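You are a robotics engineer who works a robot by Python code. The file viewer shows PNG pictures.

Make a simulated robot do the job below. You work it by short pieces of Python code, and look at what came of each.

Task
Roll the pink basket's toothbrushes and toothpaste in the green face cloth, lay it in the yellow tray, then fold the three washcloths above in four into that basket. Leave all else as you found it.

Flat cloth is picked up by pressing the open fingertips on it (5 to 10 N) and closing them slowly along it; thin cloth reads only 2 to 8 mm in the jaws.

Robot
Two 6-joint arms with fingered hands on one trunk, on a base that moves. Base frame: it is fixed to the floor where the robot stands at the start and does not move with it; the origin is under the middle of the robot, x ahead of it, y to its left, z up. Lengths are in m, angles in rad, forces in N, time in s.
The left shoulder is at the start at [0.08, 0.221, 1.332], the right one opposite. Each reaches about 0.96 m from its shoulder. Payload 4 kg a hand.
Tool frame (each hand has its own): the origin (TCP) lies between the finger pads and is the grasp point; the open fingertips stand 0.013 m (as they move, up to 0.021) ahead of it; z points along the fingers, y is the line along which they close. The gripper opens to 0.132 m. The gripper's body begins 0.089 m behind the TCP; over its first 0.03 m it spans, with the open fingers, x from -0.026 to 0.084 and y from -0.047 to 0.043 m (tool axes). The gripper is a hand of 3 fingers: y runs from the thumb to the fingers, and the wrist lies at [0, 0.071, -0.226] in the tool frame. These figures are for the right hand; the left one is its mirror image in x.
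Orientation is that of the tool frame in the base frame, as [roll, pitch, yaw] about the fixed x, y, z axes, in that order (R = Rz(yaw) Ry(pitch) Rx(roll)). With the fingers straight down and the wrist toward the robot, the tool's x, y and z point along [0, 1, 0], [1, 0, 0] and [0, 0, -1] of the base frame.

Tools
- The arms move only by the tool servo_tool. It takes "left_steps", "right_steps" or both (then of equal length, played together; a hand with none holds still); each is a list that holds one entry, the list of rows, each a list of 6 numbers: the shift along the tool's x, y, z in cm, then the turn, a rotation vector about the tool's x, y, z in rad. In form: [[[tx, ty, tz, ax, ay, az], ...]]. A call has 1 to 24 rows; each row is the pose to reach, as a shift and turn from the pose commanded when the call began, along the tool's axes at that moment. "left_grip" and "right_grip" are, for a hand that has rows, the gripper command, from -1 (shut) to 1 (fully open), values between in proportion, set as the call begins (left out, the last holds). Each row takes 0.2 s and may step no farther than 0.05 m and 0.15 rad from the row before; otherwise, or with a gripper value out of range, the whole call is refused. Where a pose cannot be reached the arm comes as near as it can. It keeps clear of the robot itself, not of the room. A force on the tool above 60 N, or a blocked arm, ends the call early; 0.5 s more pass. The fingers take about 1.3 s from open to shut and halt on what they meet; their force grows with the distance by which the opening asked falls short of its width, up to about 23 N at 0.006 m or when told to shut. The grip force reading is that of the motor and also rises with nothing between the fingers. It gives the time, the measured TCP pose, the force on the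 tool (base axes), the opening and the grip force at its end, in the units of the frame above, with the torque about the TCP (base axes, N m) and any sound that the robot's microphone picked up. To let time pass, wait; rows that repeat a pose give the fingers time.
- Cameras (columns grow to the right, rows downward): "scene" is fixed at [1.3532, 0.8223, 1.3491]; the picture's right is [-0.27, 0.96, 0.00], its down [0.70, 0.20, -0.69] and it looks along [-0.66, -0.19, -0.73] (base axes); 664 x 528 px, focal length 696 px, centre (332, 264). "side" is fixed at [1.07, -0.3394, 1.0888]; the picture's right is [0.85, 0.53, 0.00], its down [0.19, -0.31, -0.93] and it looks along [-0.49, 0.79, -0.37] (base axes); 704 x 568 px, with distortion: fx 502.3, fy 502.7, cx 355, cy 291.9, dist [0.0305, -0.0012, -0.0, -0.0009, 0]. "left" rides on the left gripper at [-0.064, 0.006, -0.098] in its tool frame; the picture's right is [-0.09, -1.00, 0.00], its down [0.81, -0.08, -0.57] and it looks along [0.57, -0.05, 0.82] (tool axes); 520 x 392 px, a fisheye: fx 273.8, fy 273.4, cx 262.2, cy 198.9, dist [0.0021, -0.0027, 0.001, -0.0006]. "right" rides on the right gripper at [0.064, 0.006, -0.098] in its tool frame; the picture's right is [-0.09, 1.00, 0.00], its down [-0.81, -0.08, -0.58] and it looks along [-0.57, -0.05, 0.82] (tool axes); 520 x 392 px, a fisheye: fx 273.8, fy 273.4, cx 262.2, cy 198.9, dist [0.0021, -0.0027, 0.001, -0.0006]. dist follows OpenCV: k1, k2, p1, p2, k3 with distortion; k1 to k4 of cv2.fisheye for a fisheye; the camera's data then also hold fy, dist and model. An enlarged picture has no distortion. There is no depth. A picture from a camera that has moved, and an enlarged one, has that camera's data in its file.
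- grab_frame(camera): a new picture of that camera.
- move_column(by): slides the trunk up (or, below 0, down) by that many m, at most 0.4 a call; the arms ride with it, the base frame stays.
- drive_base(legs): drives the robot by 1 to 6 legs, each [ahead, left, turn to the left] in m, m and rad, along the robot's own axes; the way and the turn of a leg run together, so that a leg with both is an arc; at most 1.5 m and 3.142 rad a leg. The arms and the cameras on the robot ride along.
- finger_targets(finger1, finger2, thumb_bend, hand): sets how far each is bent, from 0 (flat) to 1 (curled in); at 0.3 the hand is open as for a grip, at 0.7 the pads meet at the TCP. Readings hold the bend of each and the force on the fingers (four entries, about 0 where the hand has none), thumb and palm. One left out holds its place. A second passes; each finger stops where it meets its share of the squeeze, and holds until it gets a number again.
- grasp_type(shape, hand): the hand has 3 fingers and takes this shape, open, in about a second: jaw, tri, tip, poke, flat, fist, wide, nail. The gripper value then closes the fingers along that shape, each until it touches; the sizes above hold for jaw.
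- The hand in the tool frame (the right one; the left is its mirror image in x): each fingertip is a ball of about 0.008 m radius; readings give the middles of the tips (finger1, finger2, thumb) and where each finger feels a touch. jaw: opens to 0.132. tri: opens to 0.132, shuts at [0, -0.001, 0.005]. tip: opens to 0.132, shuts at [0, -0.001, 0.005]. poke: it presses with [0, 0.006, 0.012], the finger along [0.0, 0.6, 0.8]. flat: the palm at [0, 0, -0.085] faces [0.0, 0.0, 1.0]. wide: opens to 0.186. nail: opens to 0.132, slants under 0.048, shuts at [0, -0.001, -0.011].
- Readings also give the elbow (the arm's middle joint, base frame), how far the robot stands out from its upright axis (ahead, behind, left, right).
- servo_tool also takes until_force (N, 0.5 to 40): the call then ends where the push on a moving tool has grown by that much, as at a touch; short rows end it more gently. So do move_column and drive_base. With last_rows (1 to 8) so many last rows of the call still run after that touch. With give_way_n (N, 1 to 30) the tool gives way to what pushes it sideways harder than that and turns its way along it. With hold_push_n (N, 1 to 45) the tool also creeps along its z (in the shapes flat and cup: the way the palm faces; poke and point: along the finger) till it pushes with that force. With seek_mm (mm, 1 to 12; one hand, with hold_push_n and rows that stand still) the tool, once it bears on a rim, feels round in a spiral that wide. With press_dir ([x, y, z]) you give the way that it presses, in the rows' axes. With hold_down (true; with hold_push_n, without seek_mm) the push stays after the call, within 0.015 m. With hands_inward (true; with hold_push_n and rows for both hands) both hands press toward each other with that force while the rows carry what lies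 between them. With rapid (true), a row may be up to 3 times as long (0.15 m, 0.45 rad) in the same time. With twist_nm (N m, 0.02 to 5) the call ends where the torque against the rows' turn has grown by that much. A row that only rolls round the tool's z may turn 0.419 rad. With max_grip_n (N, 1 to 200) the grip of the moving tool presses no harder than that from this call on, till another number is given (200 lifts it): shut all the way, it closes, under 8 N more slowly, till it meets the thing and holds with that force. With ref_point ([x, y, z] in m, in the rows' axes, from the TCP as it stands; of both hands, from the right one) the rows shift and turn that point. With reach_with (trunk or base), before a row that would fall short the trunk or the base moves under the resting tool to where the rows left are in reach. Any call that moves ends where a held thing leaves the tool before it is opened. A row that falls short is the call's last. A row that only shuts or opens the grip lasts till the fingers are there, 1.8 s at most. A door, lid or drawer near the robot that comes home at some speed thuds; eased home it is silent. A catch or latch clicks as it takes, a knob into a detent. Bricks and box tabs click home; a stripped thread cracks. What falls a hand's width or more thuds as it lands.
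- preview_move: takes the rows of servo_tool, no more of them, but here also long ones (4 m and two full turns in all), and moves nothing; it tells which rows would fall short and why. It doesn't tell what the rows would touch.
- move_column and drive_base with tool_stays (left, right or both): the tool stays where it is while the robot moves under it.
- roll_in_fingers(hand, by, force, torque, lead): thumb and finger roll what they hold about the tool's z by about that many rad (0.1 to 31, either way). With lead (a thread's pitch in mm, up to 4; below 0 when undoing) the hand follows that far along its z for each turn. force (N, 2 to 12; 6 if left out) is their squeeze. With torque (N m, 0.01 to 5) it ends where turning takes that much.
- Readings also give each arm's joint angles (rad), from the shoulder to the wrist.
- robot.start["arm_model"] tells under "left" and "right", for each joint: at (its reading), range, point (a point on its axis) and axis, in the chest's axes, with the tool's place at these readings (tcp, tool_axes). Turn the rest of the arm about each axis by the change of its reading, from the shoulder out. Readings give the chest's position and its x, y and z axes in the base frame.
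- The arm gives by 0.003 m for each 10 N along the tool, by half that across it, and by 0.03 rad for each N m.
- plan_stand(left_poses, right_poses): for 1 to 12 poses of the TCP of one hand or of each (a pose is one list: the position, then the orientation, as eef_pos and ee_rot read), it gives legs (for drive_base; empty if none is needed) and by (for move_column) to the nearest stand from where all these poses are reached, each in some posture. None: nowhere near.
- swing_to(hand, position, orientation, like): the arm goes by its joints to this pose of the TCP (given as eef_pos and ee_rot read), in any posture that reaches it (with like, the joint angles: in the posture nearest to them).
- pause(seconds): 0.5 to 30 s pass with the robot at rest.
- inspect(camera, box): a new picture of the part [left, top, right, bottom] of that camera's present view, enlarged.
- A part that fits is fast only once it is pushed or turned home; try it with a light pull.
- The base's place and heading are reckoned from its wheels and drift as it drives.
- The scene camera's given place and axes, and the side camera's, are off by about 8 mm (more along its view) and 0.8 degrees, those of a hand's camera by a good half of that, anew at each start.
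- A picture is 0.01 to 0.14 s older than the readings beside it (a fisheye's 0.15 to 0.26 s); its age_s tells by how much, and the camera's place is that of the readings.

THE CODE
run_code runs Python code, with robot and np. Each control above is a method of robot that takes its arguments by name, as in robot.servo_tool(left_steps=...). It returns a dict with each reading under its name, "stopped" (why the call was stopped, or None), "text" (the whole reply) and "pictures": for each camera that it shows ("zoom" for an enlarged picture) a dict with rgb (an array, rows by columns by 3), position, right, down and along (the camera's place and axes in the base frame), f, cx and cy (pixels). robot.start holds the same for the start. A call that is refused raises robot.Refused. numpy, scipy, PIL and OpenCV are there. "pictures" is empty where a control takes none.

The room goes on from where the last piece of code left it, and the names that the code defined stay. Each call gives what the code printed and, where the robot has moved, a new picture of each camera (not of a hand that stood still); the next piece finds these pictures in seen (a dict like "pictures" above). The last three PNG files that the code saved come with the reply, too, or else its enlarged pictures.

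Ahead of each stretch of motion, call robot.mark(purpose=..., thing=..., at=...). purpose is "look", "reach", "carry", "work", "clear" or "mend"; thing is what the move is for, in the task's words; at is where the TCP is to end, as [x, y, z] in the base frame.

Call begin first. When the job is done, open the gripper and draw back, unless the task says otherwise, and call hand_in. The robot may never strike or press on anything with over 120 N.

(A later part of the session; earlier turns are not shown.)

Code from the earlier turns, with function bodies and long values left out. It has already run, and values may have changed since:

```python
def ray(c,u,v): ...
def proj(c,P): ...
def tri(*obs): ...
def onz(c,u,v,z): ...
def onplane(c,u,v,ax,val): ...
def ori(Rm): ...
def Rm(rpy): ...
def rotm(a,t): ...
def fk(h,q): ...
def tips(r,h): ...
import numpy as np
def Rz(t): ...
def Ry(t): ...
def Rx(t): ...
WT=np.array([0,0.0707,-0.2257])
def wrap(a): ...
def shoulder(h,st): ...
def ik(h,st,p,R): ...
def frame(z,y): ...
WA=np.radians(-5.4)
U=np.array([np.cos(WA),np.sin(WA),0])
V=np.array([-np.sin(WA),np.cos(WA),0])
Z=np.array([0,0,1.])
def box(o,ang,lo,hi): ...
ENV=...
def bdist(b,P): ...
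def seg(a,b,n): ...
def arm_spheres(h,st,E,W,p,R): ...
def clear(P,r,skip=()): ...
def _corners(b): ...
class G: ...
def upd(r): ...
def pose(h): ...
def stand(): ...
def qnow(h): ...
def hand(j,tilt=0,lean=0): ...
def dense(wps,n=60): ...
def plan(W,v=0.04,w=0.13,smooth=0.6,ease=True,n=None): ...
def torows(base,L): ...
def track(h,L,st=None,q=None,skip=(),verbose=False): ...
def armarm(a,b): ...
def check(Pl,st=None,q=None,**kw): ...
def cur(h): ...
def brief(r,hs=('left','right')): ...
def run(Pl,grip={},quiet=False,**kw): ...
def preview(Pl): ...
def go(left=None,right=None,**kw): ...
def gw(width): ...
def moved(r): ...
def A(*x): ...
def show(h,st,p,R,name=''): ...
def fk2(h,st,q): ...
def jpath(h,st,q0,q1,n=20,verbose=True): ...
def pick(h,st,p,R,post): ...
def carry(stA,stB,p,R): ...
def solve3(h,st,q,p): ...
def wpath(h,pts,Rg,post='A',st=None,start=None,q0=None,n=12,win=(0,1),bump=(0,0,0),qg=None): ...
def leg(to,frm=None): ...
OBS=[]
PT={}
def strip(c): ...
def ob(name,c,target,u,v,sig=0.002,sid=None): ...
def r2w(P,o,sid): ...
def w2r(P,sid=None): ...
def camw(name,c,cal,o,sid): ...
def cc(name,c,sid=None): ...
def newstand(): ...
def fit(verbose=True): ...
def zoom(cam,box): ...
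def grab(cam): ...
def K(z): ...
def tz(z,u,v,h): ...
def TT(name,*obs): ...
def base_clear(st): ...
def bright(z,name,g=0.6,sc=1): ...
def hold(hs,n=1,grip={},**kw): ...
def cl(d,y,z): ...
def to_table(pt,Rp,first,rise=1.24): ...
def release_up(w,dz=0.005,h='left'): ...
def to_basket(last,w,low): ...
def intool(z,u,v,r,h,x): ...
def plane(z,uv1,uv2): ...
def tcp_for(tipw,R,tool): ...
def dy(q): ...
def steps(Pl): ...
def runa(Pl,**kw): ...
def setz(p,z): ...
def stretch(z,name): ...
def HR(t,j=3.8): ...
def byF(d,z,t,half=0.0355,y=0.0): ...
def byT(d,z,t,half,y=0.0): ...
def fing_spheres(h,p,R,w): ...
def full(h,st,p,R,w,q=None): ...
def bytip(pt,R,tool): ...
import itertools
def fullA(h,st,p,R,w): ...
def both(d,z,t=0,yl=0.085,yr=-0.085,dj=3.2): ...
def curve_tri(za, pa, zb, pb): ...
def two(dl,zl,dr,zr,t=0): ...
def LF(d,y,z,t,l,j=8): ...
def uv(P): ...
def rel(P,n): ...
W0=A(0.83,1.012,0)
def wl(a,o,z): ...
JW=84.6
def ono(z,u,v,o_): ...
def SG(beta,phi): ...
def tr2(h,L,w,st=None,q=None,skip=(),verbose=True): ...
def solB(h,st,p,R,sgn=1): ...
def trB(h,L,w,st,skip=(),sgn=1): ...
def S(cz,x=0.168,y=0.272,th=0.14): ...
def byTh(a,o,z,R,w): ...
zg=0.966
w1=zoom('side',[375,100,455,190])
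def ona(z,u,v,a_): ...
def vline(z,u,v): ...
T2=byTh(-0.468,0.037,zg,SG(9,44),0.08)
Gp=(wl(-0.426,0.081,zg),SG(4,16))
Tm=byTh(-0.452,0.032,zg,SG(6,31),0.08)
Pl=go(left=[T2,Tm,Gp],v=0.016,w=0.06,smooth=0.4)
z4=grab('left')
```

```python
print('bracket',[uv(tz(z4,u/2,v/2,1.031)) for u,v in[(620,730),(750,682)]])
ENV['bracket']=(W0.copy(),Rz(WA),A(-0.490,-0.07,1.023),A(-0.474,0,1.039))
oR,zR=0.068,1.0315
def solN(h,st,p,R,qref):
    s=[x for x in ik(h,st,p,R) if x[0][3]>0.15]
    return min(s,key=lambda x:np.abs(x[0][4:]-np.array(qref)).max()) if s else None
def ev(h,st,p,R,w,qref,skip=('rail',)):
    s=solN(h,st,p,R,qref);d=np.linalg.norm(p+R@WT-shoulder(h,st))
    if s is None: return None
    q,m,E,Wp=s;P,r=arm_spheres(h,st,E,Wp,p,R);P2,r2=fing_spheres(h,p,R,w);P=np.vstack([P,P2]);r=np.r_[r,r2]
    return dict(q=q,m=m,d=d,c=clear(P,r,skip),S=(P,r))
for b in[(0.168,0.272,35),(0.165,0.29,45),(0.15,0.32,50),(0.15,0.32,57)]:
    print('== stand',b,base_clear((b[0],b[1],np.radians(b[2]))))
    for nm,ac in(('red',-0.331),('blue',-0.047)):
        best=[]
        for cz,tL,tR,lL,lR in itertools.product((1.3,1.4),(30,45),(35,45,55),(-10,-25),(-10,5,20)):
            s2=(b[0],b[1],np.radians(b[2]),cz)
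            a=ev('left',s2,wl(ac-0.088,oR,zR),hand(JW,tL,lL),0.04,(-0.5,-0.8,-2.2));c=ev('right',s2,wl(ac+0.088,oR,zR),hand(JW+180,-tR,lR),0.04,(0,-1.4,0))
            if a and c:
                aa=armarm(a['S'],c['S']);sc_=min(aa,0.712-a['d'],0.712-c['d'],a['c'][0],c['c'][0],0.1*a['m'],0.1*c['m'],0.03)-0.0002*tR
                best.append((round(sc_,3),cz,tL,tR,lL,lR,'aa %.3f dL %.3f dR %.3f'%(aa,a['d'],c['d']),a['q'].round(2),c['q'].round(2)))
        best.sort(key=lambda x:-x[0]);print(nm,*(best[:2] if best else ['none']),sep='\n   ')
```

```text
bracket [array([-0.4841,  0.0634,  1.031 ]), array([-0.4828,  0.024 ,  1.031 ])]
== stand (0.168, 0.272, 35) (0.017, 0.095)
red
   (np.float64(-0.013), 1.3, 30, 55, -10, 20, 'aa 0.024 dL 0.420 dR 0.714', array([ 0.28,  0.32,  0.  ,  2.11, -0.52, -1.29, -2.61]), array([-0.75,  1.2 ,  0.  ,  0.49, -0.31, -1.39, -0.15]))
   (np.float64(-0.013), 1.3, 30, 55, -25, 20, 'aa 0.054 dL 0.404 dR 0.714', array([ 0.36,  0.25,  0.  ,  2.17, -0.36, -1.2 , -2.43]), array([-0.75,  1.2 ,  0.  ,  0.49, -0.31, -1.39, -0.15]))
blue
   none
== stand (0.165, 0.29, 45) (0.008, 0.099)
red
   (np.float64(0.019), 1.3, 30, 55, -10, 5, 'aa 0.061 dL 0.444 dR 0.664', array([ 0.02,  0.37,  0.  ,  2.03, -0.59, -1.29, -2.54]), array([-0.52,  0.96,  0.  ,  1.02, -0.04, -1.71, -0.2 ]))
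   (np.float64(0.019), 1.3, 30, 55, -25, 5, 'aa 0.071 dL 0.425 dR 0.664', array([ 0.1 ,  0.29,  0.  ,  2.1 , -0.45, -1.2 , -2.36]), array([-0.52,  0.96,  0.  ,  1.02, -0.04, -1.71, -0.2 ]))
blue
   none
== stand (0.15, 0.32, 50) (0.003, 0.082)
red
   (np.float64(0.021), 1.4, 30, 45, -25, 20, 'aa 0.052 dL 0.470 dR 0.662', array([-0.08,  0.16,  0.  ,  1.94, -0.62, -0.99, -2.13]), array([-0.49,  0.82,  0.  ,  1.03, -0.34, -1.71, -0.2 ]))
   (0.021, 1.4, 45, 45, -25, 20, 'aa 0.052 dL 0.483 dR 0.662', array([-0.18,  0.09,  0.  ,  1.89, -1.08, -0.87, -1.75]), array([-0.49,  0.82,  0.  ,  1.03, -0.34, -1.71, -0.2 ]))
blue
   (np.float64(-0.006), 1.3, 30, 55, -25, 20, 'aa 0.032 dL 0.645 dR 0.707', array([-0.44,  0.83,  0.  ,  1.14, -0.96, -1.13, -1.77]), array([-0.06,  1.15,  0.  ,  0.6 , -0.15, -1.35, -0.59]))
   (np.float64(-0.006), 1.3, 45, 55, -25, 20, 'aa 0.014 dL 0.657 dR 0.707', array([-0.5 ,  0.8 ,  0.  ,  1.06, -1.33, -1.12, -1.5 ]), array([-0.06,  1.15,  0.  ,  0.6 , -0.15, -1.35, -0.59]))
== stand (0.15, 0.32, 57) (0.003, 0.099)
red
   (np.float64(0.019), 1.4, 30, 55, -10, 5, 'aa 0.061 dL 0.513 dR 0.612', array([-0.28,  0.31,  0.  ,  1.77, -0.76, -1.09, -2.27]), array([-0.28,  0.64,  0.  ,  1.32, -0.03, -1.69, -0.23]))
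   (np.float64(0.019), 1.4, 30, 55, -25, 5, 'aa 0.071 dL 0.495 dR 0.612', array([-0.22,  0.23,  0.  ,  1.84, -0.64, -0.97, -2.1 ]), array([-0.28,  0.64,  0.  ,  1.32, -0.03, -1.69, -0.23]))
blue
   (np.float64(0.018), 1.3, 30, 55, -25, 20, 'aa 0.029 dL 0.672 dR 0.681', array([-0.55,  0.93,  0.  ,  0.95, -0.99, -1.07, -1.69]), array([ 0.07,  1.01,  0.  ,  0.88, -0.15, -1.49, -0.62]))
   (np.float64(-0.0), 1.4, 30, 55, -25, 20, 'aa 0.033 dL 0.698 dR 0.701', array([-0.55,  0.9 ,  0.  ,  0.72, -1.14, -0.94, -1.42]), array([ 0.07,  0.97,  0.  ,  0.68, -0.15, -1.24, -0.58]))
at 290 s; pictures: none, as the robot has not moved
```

```python
for b in[(0.165,0.277,55),(0.165,0.277,63),(0.165,0.277,70),(0.155,0.295,65)]:
    print('== stand',b,base_clear((b[0],b[1],np.radians(b[2]))))
    for nm,ac in(('red',-0.331),('blue',-0.047)):
        best=[]
        for cz,tL,tR,lL,lR in itertools.product((1.3,1.4),(25,35),(30,40,50),(-10,-25,-35),(-10,5,20,30)):
            s2=(b[0],b[1],np.radians(b[2]),cz)
            a=ev('left',s2,wl(ac-0.088,oR,zR),hand(JW,tL,lL),0.04,(-0.5,-0.8,-2.2));c=ev('right',s2,wl(ac+0.088,oR,zR),hand(JW+180,-tR,lR),0.04,(0,-1.4,0))
            if a and c:
                aa=armarm(a['S'],c['S']);sc_=min(aa,0.712-a['d'],0.712-c['d'],a['c'][0],c['c'][0],0.1*a['m'],0.1*c['m'],0.015)-0.0002*tR-0.0001*(abs(lL)+abs(lR))
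                best.append((round(float(sc_),3),cz,tL,tR,lL,lR,'aa %.3f dL %.3f dR %.3f'%(aa,a['d'],c['d']),a['q'].round(2),c['q'].round(2)))
        best.sort(key=lambda x:-x[0]);print(nm,*(best[:2] if best else ['none']),sep='\n   ')
# thumb toward the wall for the right hand
for hd in(25,35,45,55):
  for nm,ac in(('red',-0.331),('blue',-0.047)):
    for t,l in((35,0),(35,15),(45,-15),(35,30)):
        s2=(0.165,0.277,np.radians(hd),1.3);p,R=wl(ac+0.088,oR,zR),hand(JW,t,l)
        print(hd,nm,t,l,'d %.3f'%np.linalg.norm(p+R@WT-shoulder('right',s2)),[x[0][4:].round(2).tolist() for x in ik('right',s2,p,R) if x[0][3]>0.15])
```

```text
== stand (0.165, 0.277, 55) (0.016, 0.135)
red
   (0.004, 1.4, 25, 40, -10, 20, 'aa 0.022 dL 0.527 dR 0.696', array([-0.13,  0.38,  0.  ,  1.72, -0.59, -1.1 , -2.4 ]), array([-0.45,  0.98,  0.  ,  0.74, -0.35, -1.69, -0.11]))
   (0.004, 1.4, 35, 40, -10, 20, 'aa 0.026 dL 0.522 dR 0.696', array([-0.18,  0.3 ,  0.  ,  1.74, -0.8 , -0.96, -2.24]), array([-0.45,  0.98,  0.  ,  0.74, -0.35, -1.69, -0.11]))
blue
   (-0.017, 1.3, 25, 50, -25, 30, 'aa 0.016 dL 0.672 dR 0.714', array([-0.43,  0.95,  0.  ,  0.95, -0.82, -1.03, -1.82]), array([-0.07,  1.2 ,  0.  ,  0.5 , -0.39, -1.31, -0.46]))
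   (-0.017, 1.3, 35, 50, -25, 30, 'aa -0.002 dL 0.672 dR 0.714', array([-0.47,  0.91,  0.  ,  0.96, -1.08, -1.02, -1.64]), array([-0.07,  1.2 ,  0.  ,  0.5 , -0.39, -1.31, -0.46]))
== stand (0.165, 0.277, 63) (0.016, 0.154)
red
   (0.005, 1.4, 25, 40, -10, -10, 'aa 0.074 dL 0.557 dR 0.678', array([-0.28,  0.46,  0.  ,  1.59, -0.61, -1.06, -2.36]), array([-0.14,  0.91,  0.  ,  0.9 ,  0.18, -1.85, -0.19]))
   (0.005, 1.4, 25, 40, -10, 5, 'aa 0.055 dL 0.557 dR 0.667', array([-0.28,  0.46,  0.  ,  1.59, -0.61, -1.06, -2.36]), array([-0.23,  0.87,  0.  ,  0.99, -0.09, -1.85, -0.17]))
blue
   (-0.001, 1.3, 25, 50, -35, 20, 'aa 0.056 dL 0.686 dR 0.696', array([-0.54,  0.98,  0.  ,  0.84, -0.83, -0.88, -1.62]), array([ 0.12,  1.1 ,  0.  ,  0.74, -0.21, -1.52, -0.55]))
   (-0.001, 1.3, 35, 50, -35, 20, 'aa 0.038 dL 0.688 dR 0.696', array([-0.59,  0.96,  0.  ,  0.82, -1.12, -0.91, -1.39]), array([ 0.12,  1.1 ,  0.  ,  0.74, -0.21, -1.52, -0.55]))
== stand (0.165, 0.277, 70) (0.016, 0.17)
red
   (0.003, 1.4, 25, 50, -10, -10, 'aa 0.075 dL 0.584 dR 0.621', array([-0.41,  0.53,  0.  ,  1.47, -0.62, -1.02, -2.33]), array([ 0.  ,  0.68,  0.  ,  1.28,  0.22, -1.83, -0.17]))
   (0.003, 1.4, 25, 50, -10, 5, 'aa 0.061 dL 0.584 dR 0.610', array([-0.41,  0.53,  0.  ,  1.47, -0.62, -1.02, -2.33]), array([-0.09,  0.65,  0.  ,  1.34, -0.06, -1.8 , -0.2 ]))
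blue
   (-0.014, 1.3, 25, 40, -35, 20, 'aa 0.042 dL 0.713 dR 0.698', array([-0.65,  1.15,  0.  ,  0.51, -0.94, -0.77, -1.45]), array([ 0.23,  1.14,  0.  ,  0.72, -0.31, -1.68, -0.55]))
   (-0.015, 1.3, 25, 40, -35, 30, 'aa 0.015 dL 0.713 dR 0.684', array([-0.65,  1.15,  0.  ,  0.51, -0.94, -0.77, -1.45]), array([ 0.19,  1.05,  0.  ,  0.85, -0.47, -1.65, -0.54]))
== stand (0.155, 0.295, 65) (0.013, 0.142)
red
   (0.003, 1.4, 25, 50, -10, -10, 'aa 0.075 dL 0.559 dR 0.627', array([-0.36,  0.46,  0.  ,  1.58, -0.64, -1.08, -2.32]), array([-0.07,  0.7 ,  0.  ,  1.24,  0.22, -1.81, -0.19]))
   (0.003, 1.4, 25, 50, -10, 5, 'aa 0.061 dL 0.559 dR 0.615', array([-0.36,  0.46,  0.  ,  1.58, -0.64, -1.08, -2.32]), array([-0.16,  0.67,  0.  ,  1.31, -0.05, -1.79, -0.21]))
blue
   (-0.0, 1.3, 25, 40, -35, 30, 'aa 0.014 dL 0.693 dR 0.692', array([-0.6 ,  1.02,  0.  ,  0.77, -0.87, -0.88, -1.56]), array([ 0.11,  1.08,  0.  ,  0.78, -0.47, -1.61, -0.53]))
   (-0.001, 1.3, 25, 50, -35, 20, 'aa 0.056 dL 0.693 dR 0.679', array([-0.6 ,  1.02,  0.  ,  0.77, -0.87, -0.88, -1.56]), array([ 0.19,  1.02,  0.  ,  0.89, -0.2 , -1.58, -0.6 ]))
25 red 35 0 d 0.720 [[0.79, -0.33, 2.31], [-2.35, 0.33, -0.83], [0.94, -0.29, 2.15], [-2.2, 0.29, -0.99]]
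25 red 35 15 d 0.731 []
25 red 45 -15 d 0.701 [[0.74, -0.28, 2.14], [-2.4, 0.28, -1.0]]
25 red 35 30 d 0.744 []
25 blue 35 0 d 0.834 []
25 blue 35 15 d 0.856 []
25 blue 45 -15 d 0.808 []
25 blue 35 30 d 0.879 []
35 red 35 0 d 0.683 [[0.4, -0.57, 2.74], [-2.74, 0.57, -0.4]]
35 red 35 15 d 0.693 [[0.64, -0.58, 2.77], [-2.5, 0.58, -0.37]]
35 red 45 -15 d 0.664 [[0.43, -0.4, 2.47], [-2.71, 0.4, -0.67]]
35 red 35 30 d 0.706 [[0.92, -0.57, 2.74], [-2.22, 0.57, -0.41]]
35 blue 35 0 d 0.794 []
35 blue 35 15 d 0.816 []
35 blue 45 -15 d 0.768 []
35 blue 35 30 d 0.838 []
45 red 35 0 d 0.644 [[0.31, -0.7, 2.84], [-2.83, 0.7, -0.3]]
45 red 35 15 d 0.653 [[0.51, -0.7, 2.92], [-2.63, 0.7, -0.22]]
45 red 45 -15 d 0.626 [[0.31, -0.5, 2.59], [-2.83, 0.5, -0.55]]
45 red 35 30 d 0.666 [[0.72, -0.69, 2.97], [-2.42, 0.69, -0.17]]
45 blue 35 0 d 0.754 []
45 blue 35 15 d 0.776 []
45 blue 45 -15 d 0.728 []
45 blue 35 30 d 0.799 []
55 red 35 0 d 0.604 [[0.28, -0.8, 2.89]]
55 red 35 15 d 0.613 [[0.46, -0.8, 3.0], [-2.69, 0.8, -0.15]]
55 red 45 -15 d 0.587 [[0.25, -0.58, 2.65]]
55 red 35 30 d 0.626 [[-2.5, 0.78, -0.06]]
55 blue 35 0 d 0.716 [[1.07, -0.68, 2.01], [-2.07, 0.68, -1.13]]
55 blue 35 15 d 0.738 []
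55 blue 45 -15 d 0.690 [[1.17, -0.62, 1.74], [-1.98, 0.62, -1.4]]
55 blue 35 30 d 0.762 []
at 290 s; pictures: none, as the robot has not moved
```

```python
st=stand();stR=(0.165,0.277,np.radians(63),st[3])
aL,aR=-0.419,-0.245
RLr=hand(JW,38,-10);RRr=hand(JW+180,-40,3)
PL=wl(aL,oR,zR);PR=wl(aR,oR,zR)
HL=(PL-0.075*RLr[:,2],RLr);HRr=(PR-0.10*RRr[:,2],RRr)
for s2 in(st,stR): show('left',s2,*HL,'L hover')
show('left',stR,PL,RLr,'L pinch');show('right',stR,PR,RRr,'R pinch')
HR0=carry(stR,st,*HRr);print(HR0[0]);show('right',st,*HR0,'R hover now')
G.cmd={}
out=[Tm,T2,byTh(-0.474,0.10,zg+0.004,SG(12,46),0.08)]
qT=solB('left',st,*out[-1])[0]
Wp=wpath('left',[wl(-0.44,0.16,1.03),HL[0]],HL[1],start=out[-1],q0=qT,n=8)
PlL=go(left=out+Wp,v=0.022,w=0.09,smooth=0.4)
Wr=wpath('right',[A(0.80,0.21,1.06),HR0[0]],HR0[1],n=16)
PlR=go(right=Wr,v=0.04,w=0.135,smooth=0.3)
n=max(len(PlL['left']),len(PlR['right']));print(len(PlL['left']),len(PlR['right']))
Pl={'left':go(left=out+Wp,v=0.022,w=0.09,smooth=0.4,n=n)['left'],'right':go(right=Wr,v=0.04,w=0.135,smooth=0.3,n=n)['right']}
res=check(Pl);q=tr2('left',Pl['left'],0.08);print(steps(Pl));pv=preview(Pl)
```

```text
L hover d=0.390 
    [ 0.9255 -0.2357  0.      2.2125 -0.5797 -0.7125 -2.4234] 0.35 0.111 window
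    [ 0.9255 -0.2357  0.      2.2125  2.5619  0.7125  0.7181] 0.3 0.111 window
L hover d=0.533 
    [-0.3868  0.2314  0.      1.6927 -0.9719 -0.9074 -2.05  ] 0.87 0.111 window
    [-0.3868  0.2314  0.      1.6927  2.1696  0.9074  1.0916] 0.69 0.111 window
L pinch d=0.598 
    [-0.3376  0.3203  0.      1.3964 -1.1003 -0.7599 -1.8418] 1.0 0.052 rail
    [-0.3376  0.3203  0.      1.3964  2.0413  0.7599  1.2998] 0.82 0.052 rail
R pinch d=0.696 
    [-0.2198  0.8541  0.      0.7441 -0.0519 -1.5912 -0.1584] 0.42 0.057 rail
[0.9129 0.3016 1.108 ]
R hover now d=0.611 
    [-0.2094  0.6555  0.      1.3342 -0.0565 -1.9816 -0.1904] 0.03 0.346 rack
24 21
left 24 rows {'ok': np.True_, 'clear': (0.025, 'window', 0), 'margin': 0.336, 'jump': 0.42, 'q': array([ 0.9255, -0.2357,  0.    ,  2.2125, -0.5797, -0.7125, -2.4234])}
right 24 rows {'ok': np.True_, 'clear': (0.232, 'rack', 0), 'margin': 0.026, 'jump': 0.12, 'q': array([-0.2094,  0.6555,  0.    ,  1.3342, -0.0565, -1.9816, -0.1904])}
 arm-arm 0.208
0 [-0.426  0.079  0.966] [ 1.49 -0.01  0.    1.28 -1.32  0.73 -0.43] jump 0.06 m 0.38 arm 0.025 window fing 0.019 window
1 [-0.428  0.078  0.966] [ 1.46 -0.06  0.    1.34 -1.27  0.61 -0.46] jump 0.11 m 0.41 arm 0.033 window fing 0.019 window
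2 [-0.429  0.077  0.966] [ 1.43 -0.1   0.    1.39 -1.21  0.5  -0.51] jump 0.12 m 0.44 arm 0.039 rail fing 0.020 window
3 [-0.432  0.076  0.966] [ 1.39 -0.14  0.    1.44 -1.11  0.37 -0.59] jump 0.12 m 0.48 arm 0.042 rail fing 0.018 window
4 [-0.434  0.075  0.966] [ 1.34 -0.17  0.    1.49 -0.94  0.24 -0.76] jump 0.17 m 0.53 arm 0.045 rail fing 0.017 window
5 [-0.436  0.078  0.967] [ 1.29 -0.21  0.    1.54 -0.51  0.14 -1.17] jump 0.42 m 0.58 arm 0.050 rail fing 0.019 window
6 [-0.438  0.095  0.968] [ 1.27 -0.26  0.    1.6  -0.19  0.1  -1.5 ] jump 0.33 m 0.60 arm 0.065 rail fing 0.033 window
7 [-0.44   0.116  0.97 ] [ 1.26 -0.32  0.    1.66  0.08  0.08 -1.77] jump 0.27 m 0.61 arm 0.084 organizer fing 0.043 bracket
8 [-0.441  0.135  0.972] [ 1.25 -0.38  0.    1.73  0.37  0.07 -2.09] jump 0.31 m 0.62 arm 0.090 organizer fing 0.048 rail
9 [-0.441  0.144  0.981] [ 1.25 -0.41  0.    1.79  0.43  0.02 -2.23] jump 0.14 m 0.62 arm 0.104 organizer fing 0.043 rail
10 [-0.441  0.149  0.99 ] [ 1.25 -0.42  0.    1.86  0.26 -0.03 -2.15] jump 0.17 m 0.61 arm 0.108 rail fing 0.038 rail
11 [-0.44   0.153  0.999] [ 1.25 -0.44  0.    1.92  0.21 -0.09 -2.18] jump 0.06 m 0.62 arm 0.110 rail fing 0.034 rail
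12 [-0.44   0.156  1.008] [ 1.24 -0.45  0.    1.98  0.15 -0.14 -2.21] jump 0.06 m 0.59 arm 0.112 rail fing 0.033 rail
13 [-0.44   0.158  1.016] [ 1.23 -0.45  0.    2.03  0.08 -0.19 -2.23] jump 0.07 m 0.54 arm 0.114 rail fing 0.034 rail
14 [-0.44   0.159  1.024] [ 1.21 -0.45  0.    2.07  0.02 -0.24 -2.25] jump 0.07 m 0.49 arm 0.116 rail fing 0.034 rail
15 [-0.44   0.16   1.032] [ 1.19 -0.45  0.    2.12 -0.05 -0.3  -2.27] jump 0.07 m 0.45 arm 0.119 rail fing 0.034 rail
16 [-0.439  0.158  1.04 ] [ 1.16 -0.44  0.    2.15 -0.12 -0.35 -2.29] jump 0.07 m 0.41 arm 0.122 rail fing 0.035 rail
17 [-0.439  0.155  1.048] [ 1.13 -0.42  0.    2.18 -0.19 -0.41 -2.31] jump 0.07 m 0.38 arm 0.124 rail fing 0.037 rail
18 [-0.437  0.151  1.056] [ 1.09 -0.4   0.    2.21 -0.27 -0.46 -2.33] jump 0.07 m 0.36 arm 0.127 rail fing 0.040 rail
19 [-0.436  0.145  1.064] [ 1.06 -0.37  0.    2.22 -0.34 -0.52 -2.35] jump 0.07 m 0.34 arm 0.125 rail fing 0.044 rail
20 [-0.434  0.136  1.073] [ 1.01 -0.33  0.    2.23 -0.42 -0.58 -2.37] jump 0.08 m 0.34 arm 0.125 rail fing 0.048 rail
21 [-0.432  0.127  1.081] [ 0.97 -0.29  0.    2.23 -0.49 -0.64 -2.39] jump 0.08 m 0.34 arm 0.121 window fing 0.055 rail
22 [-0.43   0.118  1.087] [ 0.94 -0.25  0.    2.22 -0.55 -0.69 -2.41] jump 0.06 m 0.35 arm 0.114 window fing 0.061 rail
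23 [-0.429  0.114  1.09 ] [ 0.93 -0.24  0.    2.21 -0.58 -0.71 -2.42] jump 0.03 m 0.35 arm 0.111 window fing 0.064 rail
[np.float64(0.02181935752357303), 0.11119175451171859]
preview: every row is in reach
left fingertips at the last pose, as now bent (base frame): [[0.383, 0.904, 1.054], [0.407, 0.902, 1.058], [0.391, 0.979, 1.116]]
right fingertips at the last pose, as now bent (base frame): [[0.937, 0.33, 1.131], [0.948, 0.309, 1.132], [0.886, 0.284, 1.077]]
at 290 s; pictures: scene, side
```

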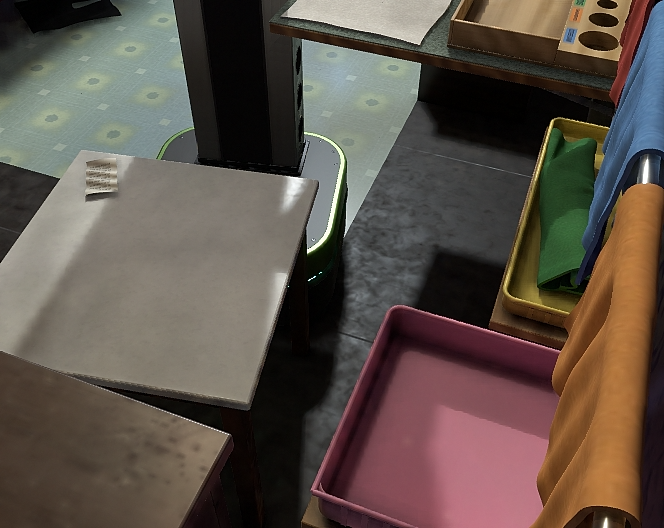

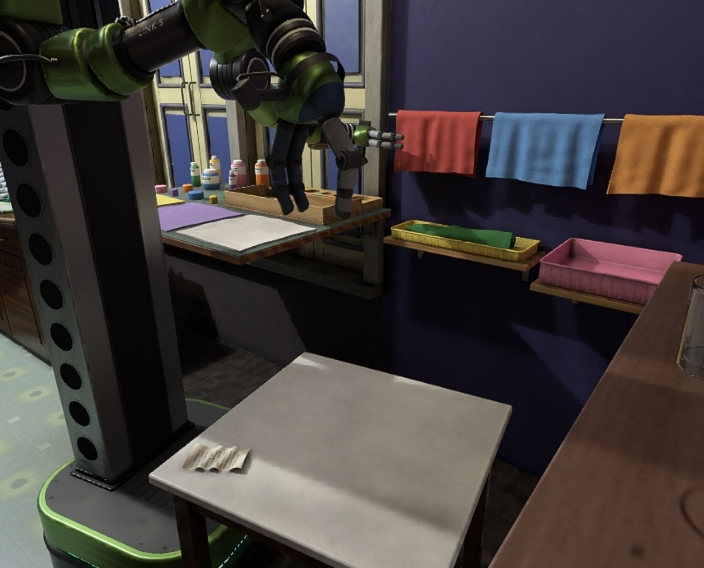

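```python
RRh=hand(JW+180,-49,3);HRr=(PR-0.085*RRh[:,2]+Z*0.005,RRh);HR0=carry(stR,st,*HRr);show('right',st,*HR0)
Wr=wpath('right',[A(0.80,0.21,1.05),HR0[0]],HR0[1],n=16)
Pl={'left':go(left=out+Wp,v=0.022,w=0.09,smooth=0.4,n=24)['left'],'right':go(right=Wr,v=0.04,w=0.135,smooth=0.3,n=24)['right']}
res=check(Pl)
robot.mark(purpose='mend',thing='red washcloth (bracket at the rail end; go to its fold instead)',at=[float(x) for x in HL[0]])
r=run(Pl,grip={'right':gw(0.045)})
if not r['stopped']:
    robot.mark(purpose='reach',thing='red washcloth',at=[float(x) for x in PR])
    r=moved(robot.drive_base(legs=[leg(stR[:3])],tool_stays='left'));newstand()
    w1=zoom('side',[370,60,520,190]);bright(w1,'a.png',0.6)
    lc=grab('left');rc=grab('right');bright(lc,'b.png',0.7,2);bright(rc,'c.png',0.7,2)
```

```text
d=0.590 
    [-0.196   0.5393  0.      1.4367 -0.0236 -1.8132 -0.1926] 0.19 0.341 rack
left 24 rows {'ok': np.True_, 'clear': (0.025, 'window', 0), 'margin': 0.336, 'jump': 0.42, 'q': array([ 0.9255, -0.2357,  0.    ,  2.2125, -0.5797, -0.7125, -2.4234])}
right 24 rows {'ok': np.True_, 'clear': (0.232, 'rack', 0), 'margin': 0.194, 'jump': 0.12, 'q': array([-0.196 ,  0.5393,  0.    ,  1.4367, -0.0236, -1.8132, -0.1926])}
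 arm-arm 0.205
  left miss [-0.0001 -0.0008 -0.0007] 0.003
  right miss [-0.0004 -0.0016  0.0001] 0.004
t 296.1 stopped: None chest [0.1684, 0.2729, 1.4958]
  left [0.3918, 0.9379, 1.089] F [0.4, -0.8, 0.4] w 0.0796 g 0.0 q [0.932, -0.237, 0.0, 2.21, -0.579, -0.703, -2.419]
  right [0.9131, 0.2991, 1.0923] F [-0.2, -0.7, -0.1] w 0.0455 g 0.0 q [-0.199, 0.538, 0.0, 1.442, -0.024, -1.81, -0.195]
  | left joints allow a turn about the tool's z of: [0.175, -1.92]
  | right joints allow a turn about the tool's z of: [3.142, -2.618]
  | stops so far: 1
t 304.4 stopped: None chest [0.165, 0.2814, 1.4959]
  left [0.3978, 0.9346, 1.0897] F [-0.2, -0.4, -0.1] w 0.0796 g 0.1 q [-0.398, 0.225, 0.0, 1.702, -0.988, -0.923, -2.039]
  right [0.5736, 0.9021, 1.0928] F [-0.8, -0.3, -0.8] w 0.0455 g 0.1 q [-0.201, 0.532, 0.0, 1.45, -0.024, -1.813, -0.194]
  | stops so far: 1
[0.1662, 0.2805, 1.09]
at 304 s; pictures: scene, right, left, side, a.png, b.png, c.png
```

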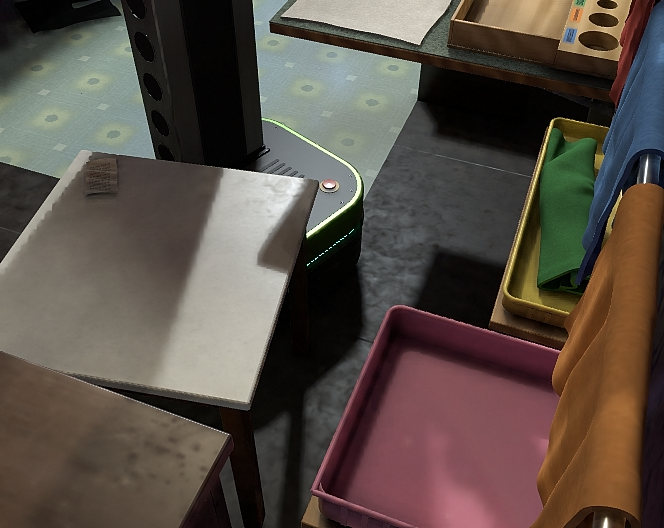

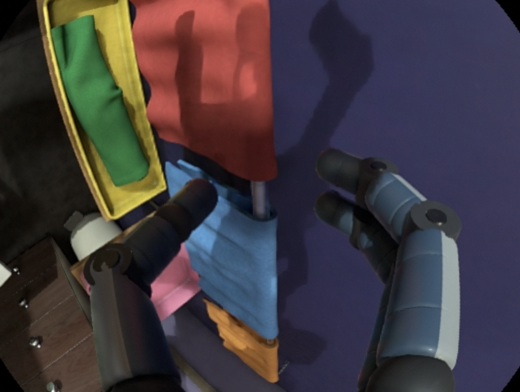

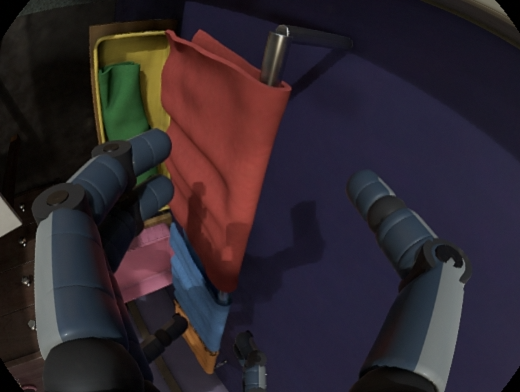

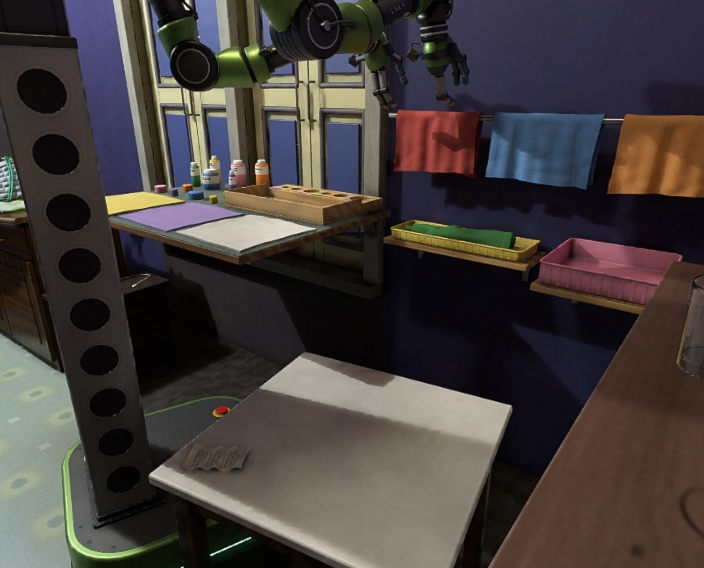

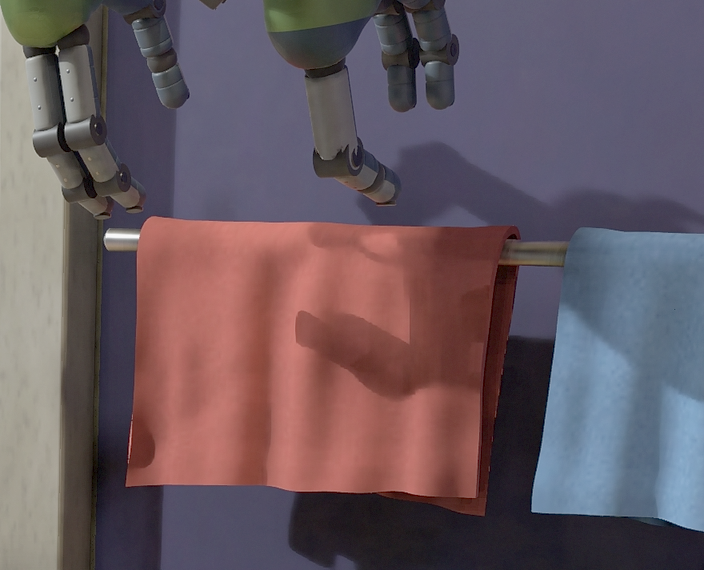

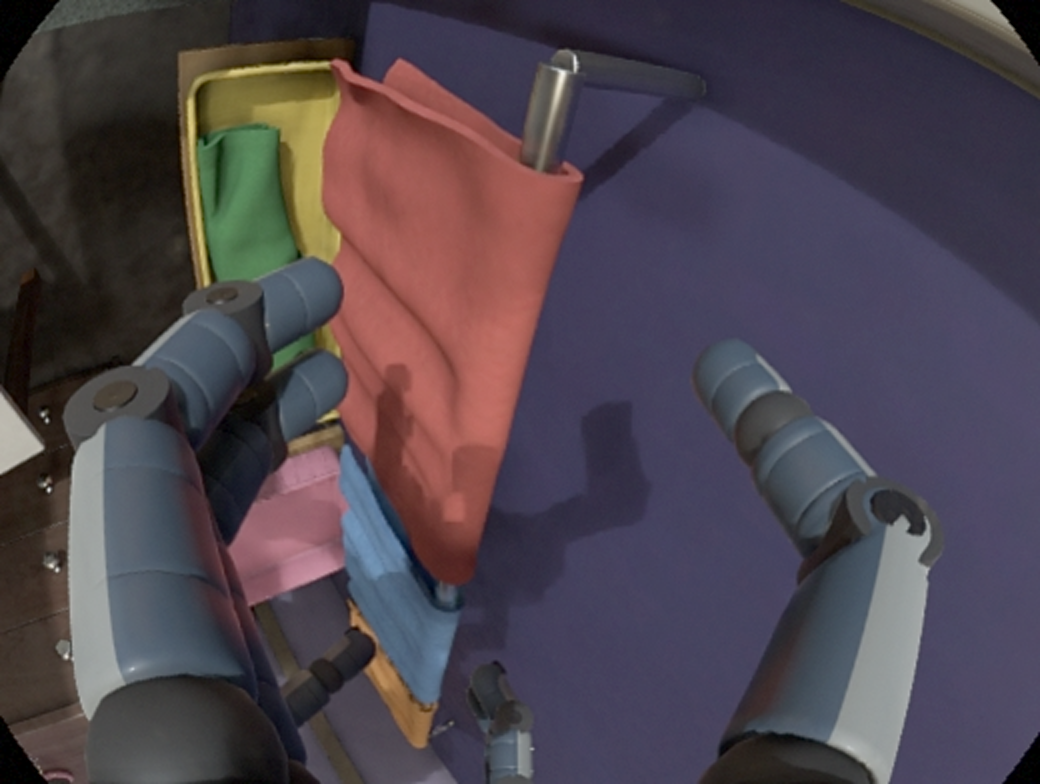

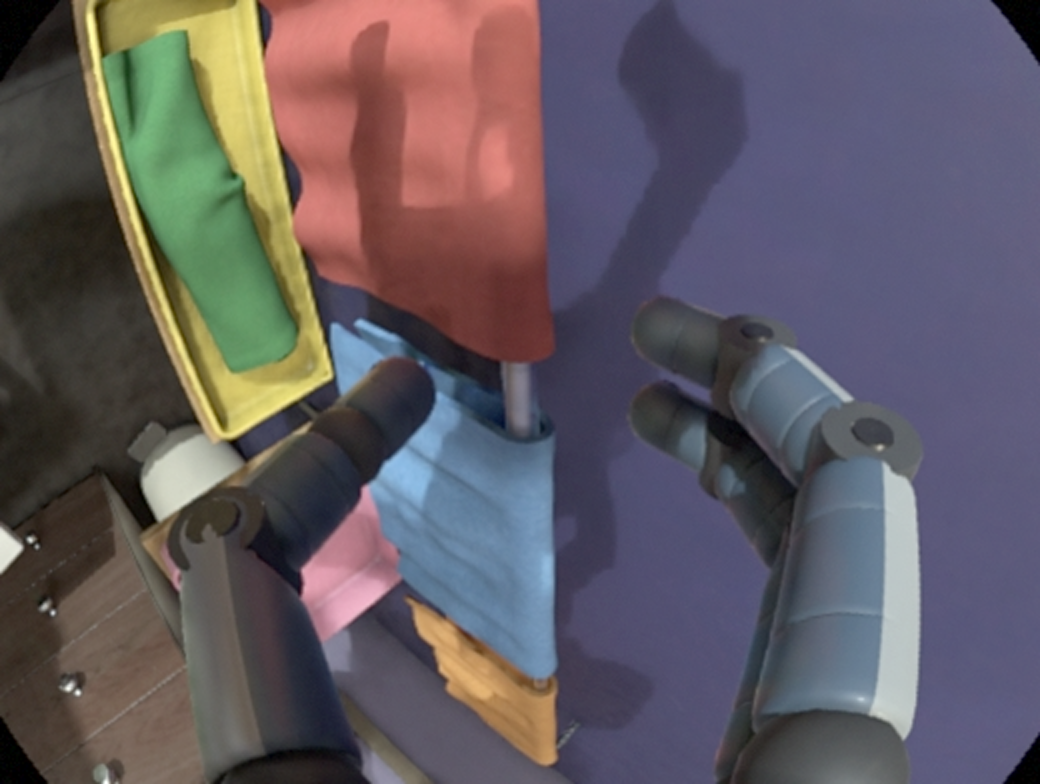

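```python
TR=tips(G.r,'right');TL=tips(G.r,'left')
for t in list(TR)+list(TL): print(np.round(proj(K(w1),t),1))
ob('side',w1,'railend',104,240);ob('left',lc,'railend',565/2,62/2);ob('left',z4,'railend',598/2,742/2,sid=G.sid-1)
ob('side',w1,'redFL',126,486);ob('left',lc,'redFL',333/2,63/2)
ob('side',w1,'redFR',477,497);ob('right',rc,'redFR',318/2,278/2)
ob('side',w1,'blueFL',532,512);ob('right',rc,'blueFL',332/2,325/2);ob('left',lc,'blueFL',346/2,446/2)
ob('side',w1,TR[0],440,95);ob('side',w1,TR[1],403,98);ob('side',w1,TL[2],174,94)
print(TR)
print(uv(PT.get('railend',np.zeros(3))))
```

```text
[409.   98.8]
[448.9  94.8]
[391.1 186.2]
[106.9 205. ]
[141.1 199.8]
[181.4  94.5]
[[0.5628 0.9272 1.112 ]
 [0.5867 0.9247 1.1138]
 [0.5732 0.8841 1.0672]]
[-0.7311  1.0856  0.    ]
at 304 s; pictures: none, as the robot has not moved
```

```python
del OBS[-3:]
ob('side',w1,TR[0],403,98);ob('side',w1,TR[1],440,95);ob('side',w1,TL[2],174,94);ob('side',w1,TR[2],385,187);ob('side',w1,TL[1],133,199)
fit()
for n in('railend','redFL','redFR','blueFL'): print(n,uv(PT[n]),'reading',uv(w2r(PT[n])))
# rail in the reading frame from the hand cameras
print('rail L',ona(lc,548/2,110/2,uv(w2r(wl(-0.468,oR,zR)))[0]),uv(w2r(wl(-0.468,oR,zR))))
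c=K(rc)
for zz in(1.0295,1.0315,1.0335): print(uv(tz(rc,517/2,395/2,zz)),uv(tz(lc,549/2,112/2,zz)))
print(uv(w2r(wl(-0.19,oR,zR))),ono(w1,535,253,uv(w2r(wl(-0.19,oR,zR)))[1]))
```

```text
scene [-0.0059  0.0032  0.0008  0.0049 -0.0022 -0.0006]
side [-0.0119  0.0062 -0.0018  0.0009 -0.0021  0.0027]
left [ 0.0008 -0.0012 -0.0039 -0.0112 -0.0011 -0.0135]
right [ 0.0057 -0.0011 -0.0021  0.002  -0.0043 -0.0042]
off {0: [0.0, 0.0, 0.0], 1: [-0.0008, 0.0006, -0.0006], 2: [-0.001, 0.0037, -0.0044], 3: [-0.0018, 0.0045, -0.0069], 4: [-0.0036, 0.006, -0.0021]}
err mm [3.4 1.2 0.2 1.  2.2 0.6 1.1 0.6 0.4 0.3 0.3 0.3 0.2 0.1 0.7 1.7 1.7 0.7 0.7 0.1 0.1 0.2 0.2 4.  4.2 0.6 0.6 0.5 0.2 0.9 0.2 1.2 1.6 0.8 2.3 0.9 1.8 1.4 0.7
 3.4 1.1 1.4 1.3 2.5 1.3 1.4 0.5 0.9 0.9 1.6 0.7 2.5 2.5 0.5 1.1 0.8 0.3 0.3 0.4 0.4 0.1 0.1 0.  0.  0.3 1.  1.3 4.7 1.5 1.4 0.7 1.3 1.  0.3 1.  0.8 0.1 2.1
 1.1 0.1 0.5 0.3 0.6 0.6 1.4 1.1 0.7 0.8 1.5 0.3 0.5 0.4 0.5 0.5 0.8 0.8 0.6 1.5 2.2 0.8 0.8 0.4 0.8 1.1]
railend [-0.4824  0.0664  1.0311] reading [-0.4798  0.0719  1.0311]
redFL [-0.4503  0.0829  0.8814] reading [-0.4476  0.0883  0.8814]
redFR [-0.2073  0.08    0.8957] reading [-0.2047  0.0848  0.8957]
blueFL [-0.1734  0.0755  0.8905] reading [-0.1708  0.0803  0.8905]
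rail L [-0.4654  0.0788  1.0365] [-0.4654  0.0734  1.0315]
[-0.1787  0.0736  1.0295] [-0.4628  0.0721  1.0295]
[-0.1809  0.0757  1.0315] [-0.4634  0.0739  1.0315]
[-0.1831  0.0778  1.0335] [-0.4639  0.0757  1.0335]
[-0.1874  0.0728  1.0315] [-0.1872  0.0728  1.0315]
at 304 s; pictures: none, as the robot has not moved
```

```python
import types, dis
gl=grab('left'); gr=grab('right'); gs=grab('scene')
bright(gl,'a_left.png',0.7,2); bright(gr,'a_right.png',0.7,2); bright(gs,'a_scene.png',0.7,1.5)
```

```text
at 304 s; pictures: a_left.png, a_right.png, a_scene.png
```

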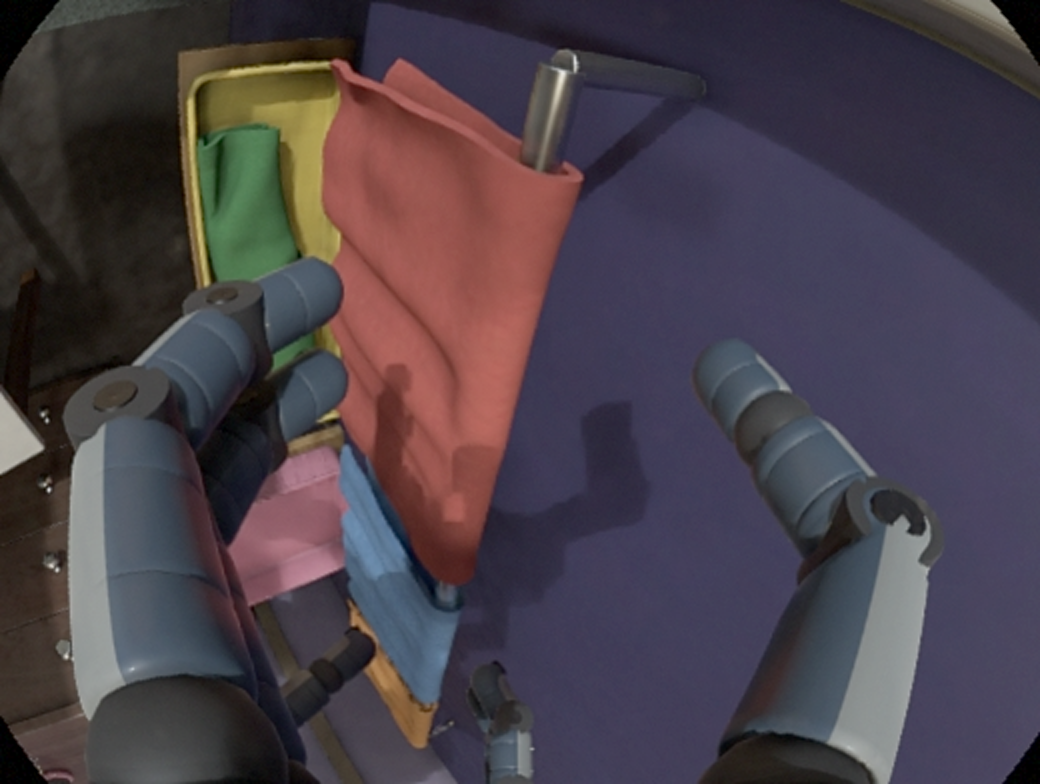

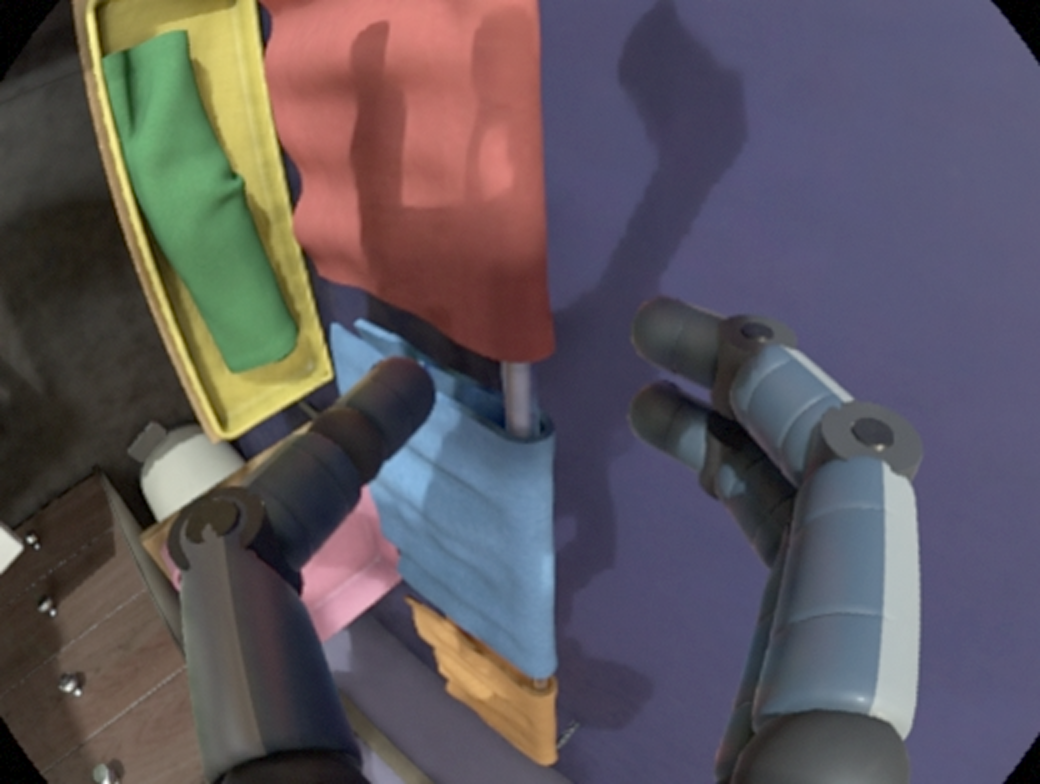

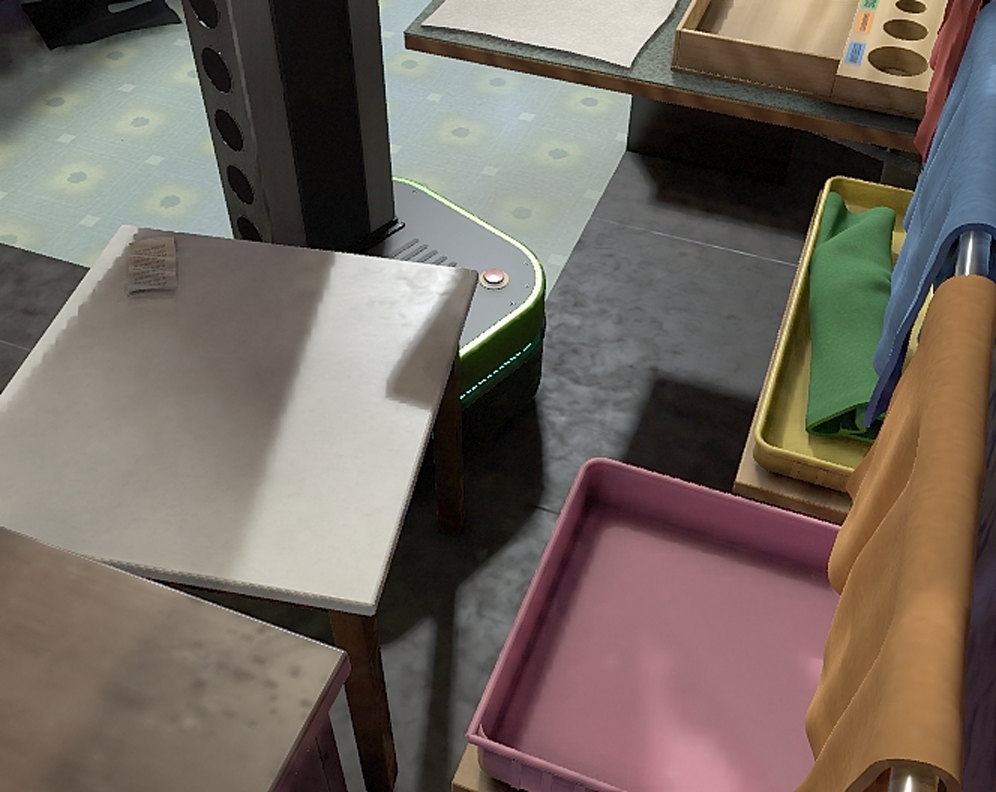

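```python
G.cmd={}
oC,zC,aoff=0.074,1.0315,0.0026
def RC(a,do=0,dz=0): return wl(a+aoff,oC+do,zC+dz)
aL,aR=-0.419,-0.245
print(np.round(RLr,3)); print(np.round(RRr,3))
pLs=RC(aL)-0.007*RLr[:,2]
th=np.radians(80)
pRt=bytip(RC(aR,0.027*np.sin(th),0.027*np.cos(th)),RRr,A(0,-0.0311,0.0032))
pRs=RC(aR)-0.007*RRr[:,2]
print(pLs,pRt,pRs, uv(pLs),uv(pRt))
Pl=go(left=[(pLs-0.03*RLr[:,2],RLr),(pLs,RLr)],right=[(pRt+A(0,0,0.02)-0.004*V,RRr),(pRt,RRr)],v=0.015)
print(len(Pl['left'])); check(Pl,skip=('rail','bracket')); preview(Pl)
for h in Pl:
    print(h,[np.round(uv(p),3) for p,R in Pl[h]])
st=stand()
show('right',st,pRs,RRr); show('right',st,pRs-0.025*RRr[:,2],RRr); show('left',st,pLs,RLr)
```

```text
[[ 0.98   0.032  0.194]
 [-0.093 -0.795  0.6  ]
 [ 0.174 -0.606 -0.776]]
[[-0.994  0.039  0.1  ]
 [ 0.094  0.766  0.636]
 [-0.052  0.642 -0.765]]
Traceback (most recent call last):
  File "code151", line 10, in <module>
    print(pLs,pRt,pRs, uv(pLs),uv(pRt))
                               ~~^^^^^
  File "code119", line 3, in uv
    def uv(P): return np.round([(P-A(0.83,1.012,0))@U,-(P-A(0.83,1.012,0))@V,P[2]],4)   # along wall, off the wall, z
                                 ~^~~~~~~~~~~~~~~~
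ValueError: setting an array element with a sequence. The requested array has an inhomogeneous shape after 2 dimensions. The detected shape was (2, 3) + inhomogeneous part.
at 304 s; pictures: none, as the robot has not moved
```

```python
pRt=bytip(RC(aR,0.027*np.sin(th),0.027*np.cos(th)),RRr,A(0,-0.0311,0.0032))[0]
print(pLs,pRt,pRs, uv(pLs),uv(pRt))
Pl=go(left=[(pLs-0.03*RLr[:,2],RLr),(pLs,RLr)],right=[(pRt+A(0,0,0.02)-0.004*V,RRr),(pRt,RRr)],v=0.015)
print(len(Pl['left'])); check(Pl,skip=('rail','bracket')); preview(Pl)
for h in Pl:
    print(h,[np.round(uv(p),3) for p,R in Pl[h]])
st=stand()
show('right',st,pRs,RRr); show('right',st,pRs-0.025*RRr[:,2],RRr); show('left',st,pLs,RLr)
```

```text
[0.4071 0.9733 1.0369] [0.5801 0.9564 1.0586] [0.581  0.9567 1.0369] [-0.4174  0.0783  1.0369] [-0.2436  0.0788  1.0586]
8
left 8 rows {'ok': np.True_, 'clear': (0.08, 'window', 7), 'margin': 0.878, 'jump': 0.05, 'q': array([-0.351 ,  0.2873,  0.    ,  1.4565, -1.0899, -0.7925, -1.8615])}
right 8 rows {'ok': np.True_, 'clear': (0.108, 'wall', 7), 'margin': 0.189, 'jump': 0.11, 'q': array([-0.2232,  0.7953,  0.    ,  0.9304, -0.0524, -1.7182, -0.1712])}
 arm-arm 0.05
preview: every row is in reach
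left fingertips at the last pose, as now bent (base frame): [[0.397, 0.941, 1.001], [0.42, 0.939, 1.005], [0.405, 1.016, 1.063]]
right fingertips at the last pose, as now bent (base frame): [[0.568, 0.985, 1.074], [0.592, 0.983, 1.075], [0.578, 0.936, 1.035]]
left [array([-0.423,  0.115,  1.086]), array([-0.422,  0.11 ,  1.079]), array([-0.422,  0.105,  1.072]), array([-0.422,  0.1  ,  1.065]), array([-0.421,  0.094,  1.057]), array([-0.419,  0.087,  1.048]), array([-0.418,  0.081,  1.04 ]), array([-0.417,  0.078,  1.037])]
right [array([-0.245,  0.128,  1.091]), array([-0.244,  0.116,  1.088]), array([-0.244,  0.103,  1.084]), array([-0.244,  0.092,  1.081]), array([-0.244,  0.084,  1.075]), array([-0.244,  0.081,  1.068]), array([-0.244,  0.079,  1.062]), array([-0.244,  0.079,  1.059])]
 d=0.683 
    [-0.2219  0.7961  0.      0.8658 -0.052  -1.6544 -0.1692] 0.35 0.068 rail
 d=0.661 
    [-0.2192  0.7355  0.      1.0327 -0.0528 -1.7604 -0.1774] 0.25 0.093 rail
 d=0.586 
    [-0.351   0.2873  0.      1.4565 -1.0899 -0.7925 -1.8615] 1.0 0.064 rail
    [-0.351   0.2873  0.      1.4565  2.0517  0.7925  1.2801] 0.81 0.064 rail
at 304 s; pictures: scene, side
```

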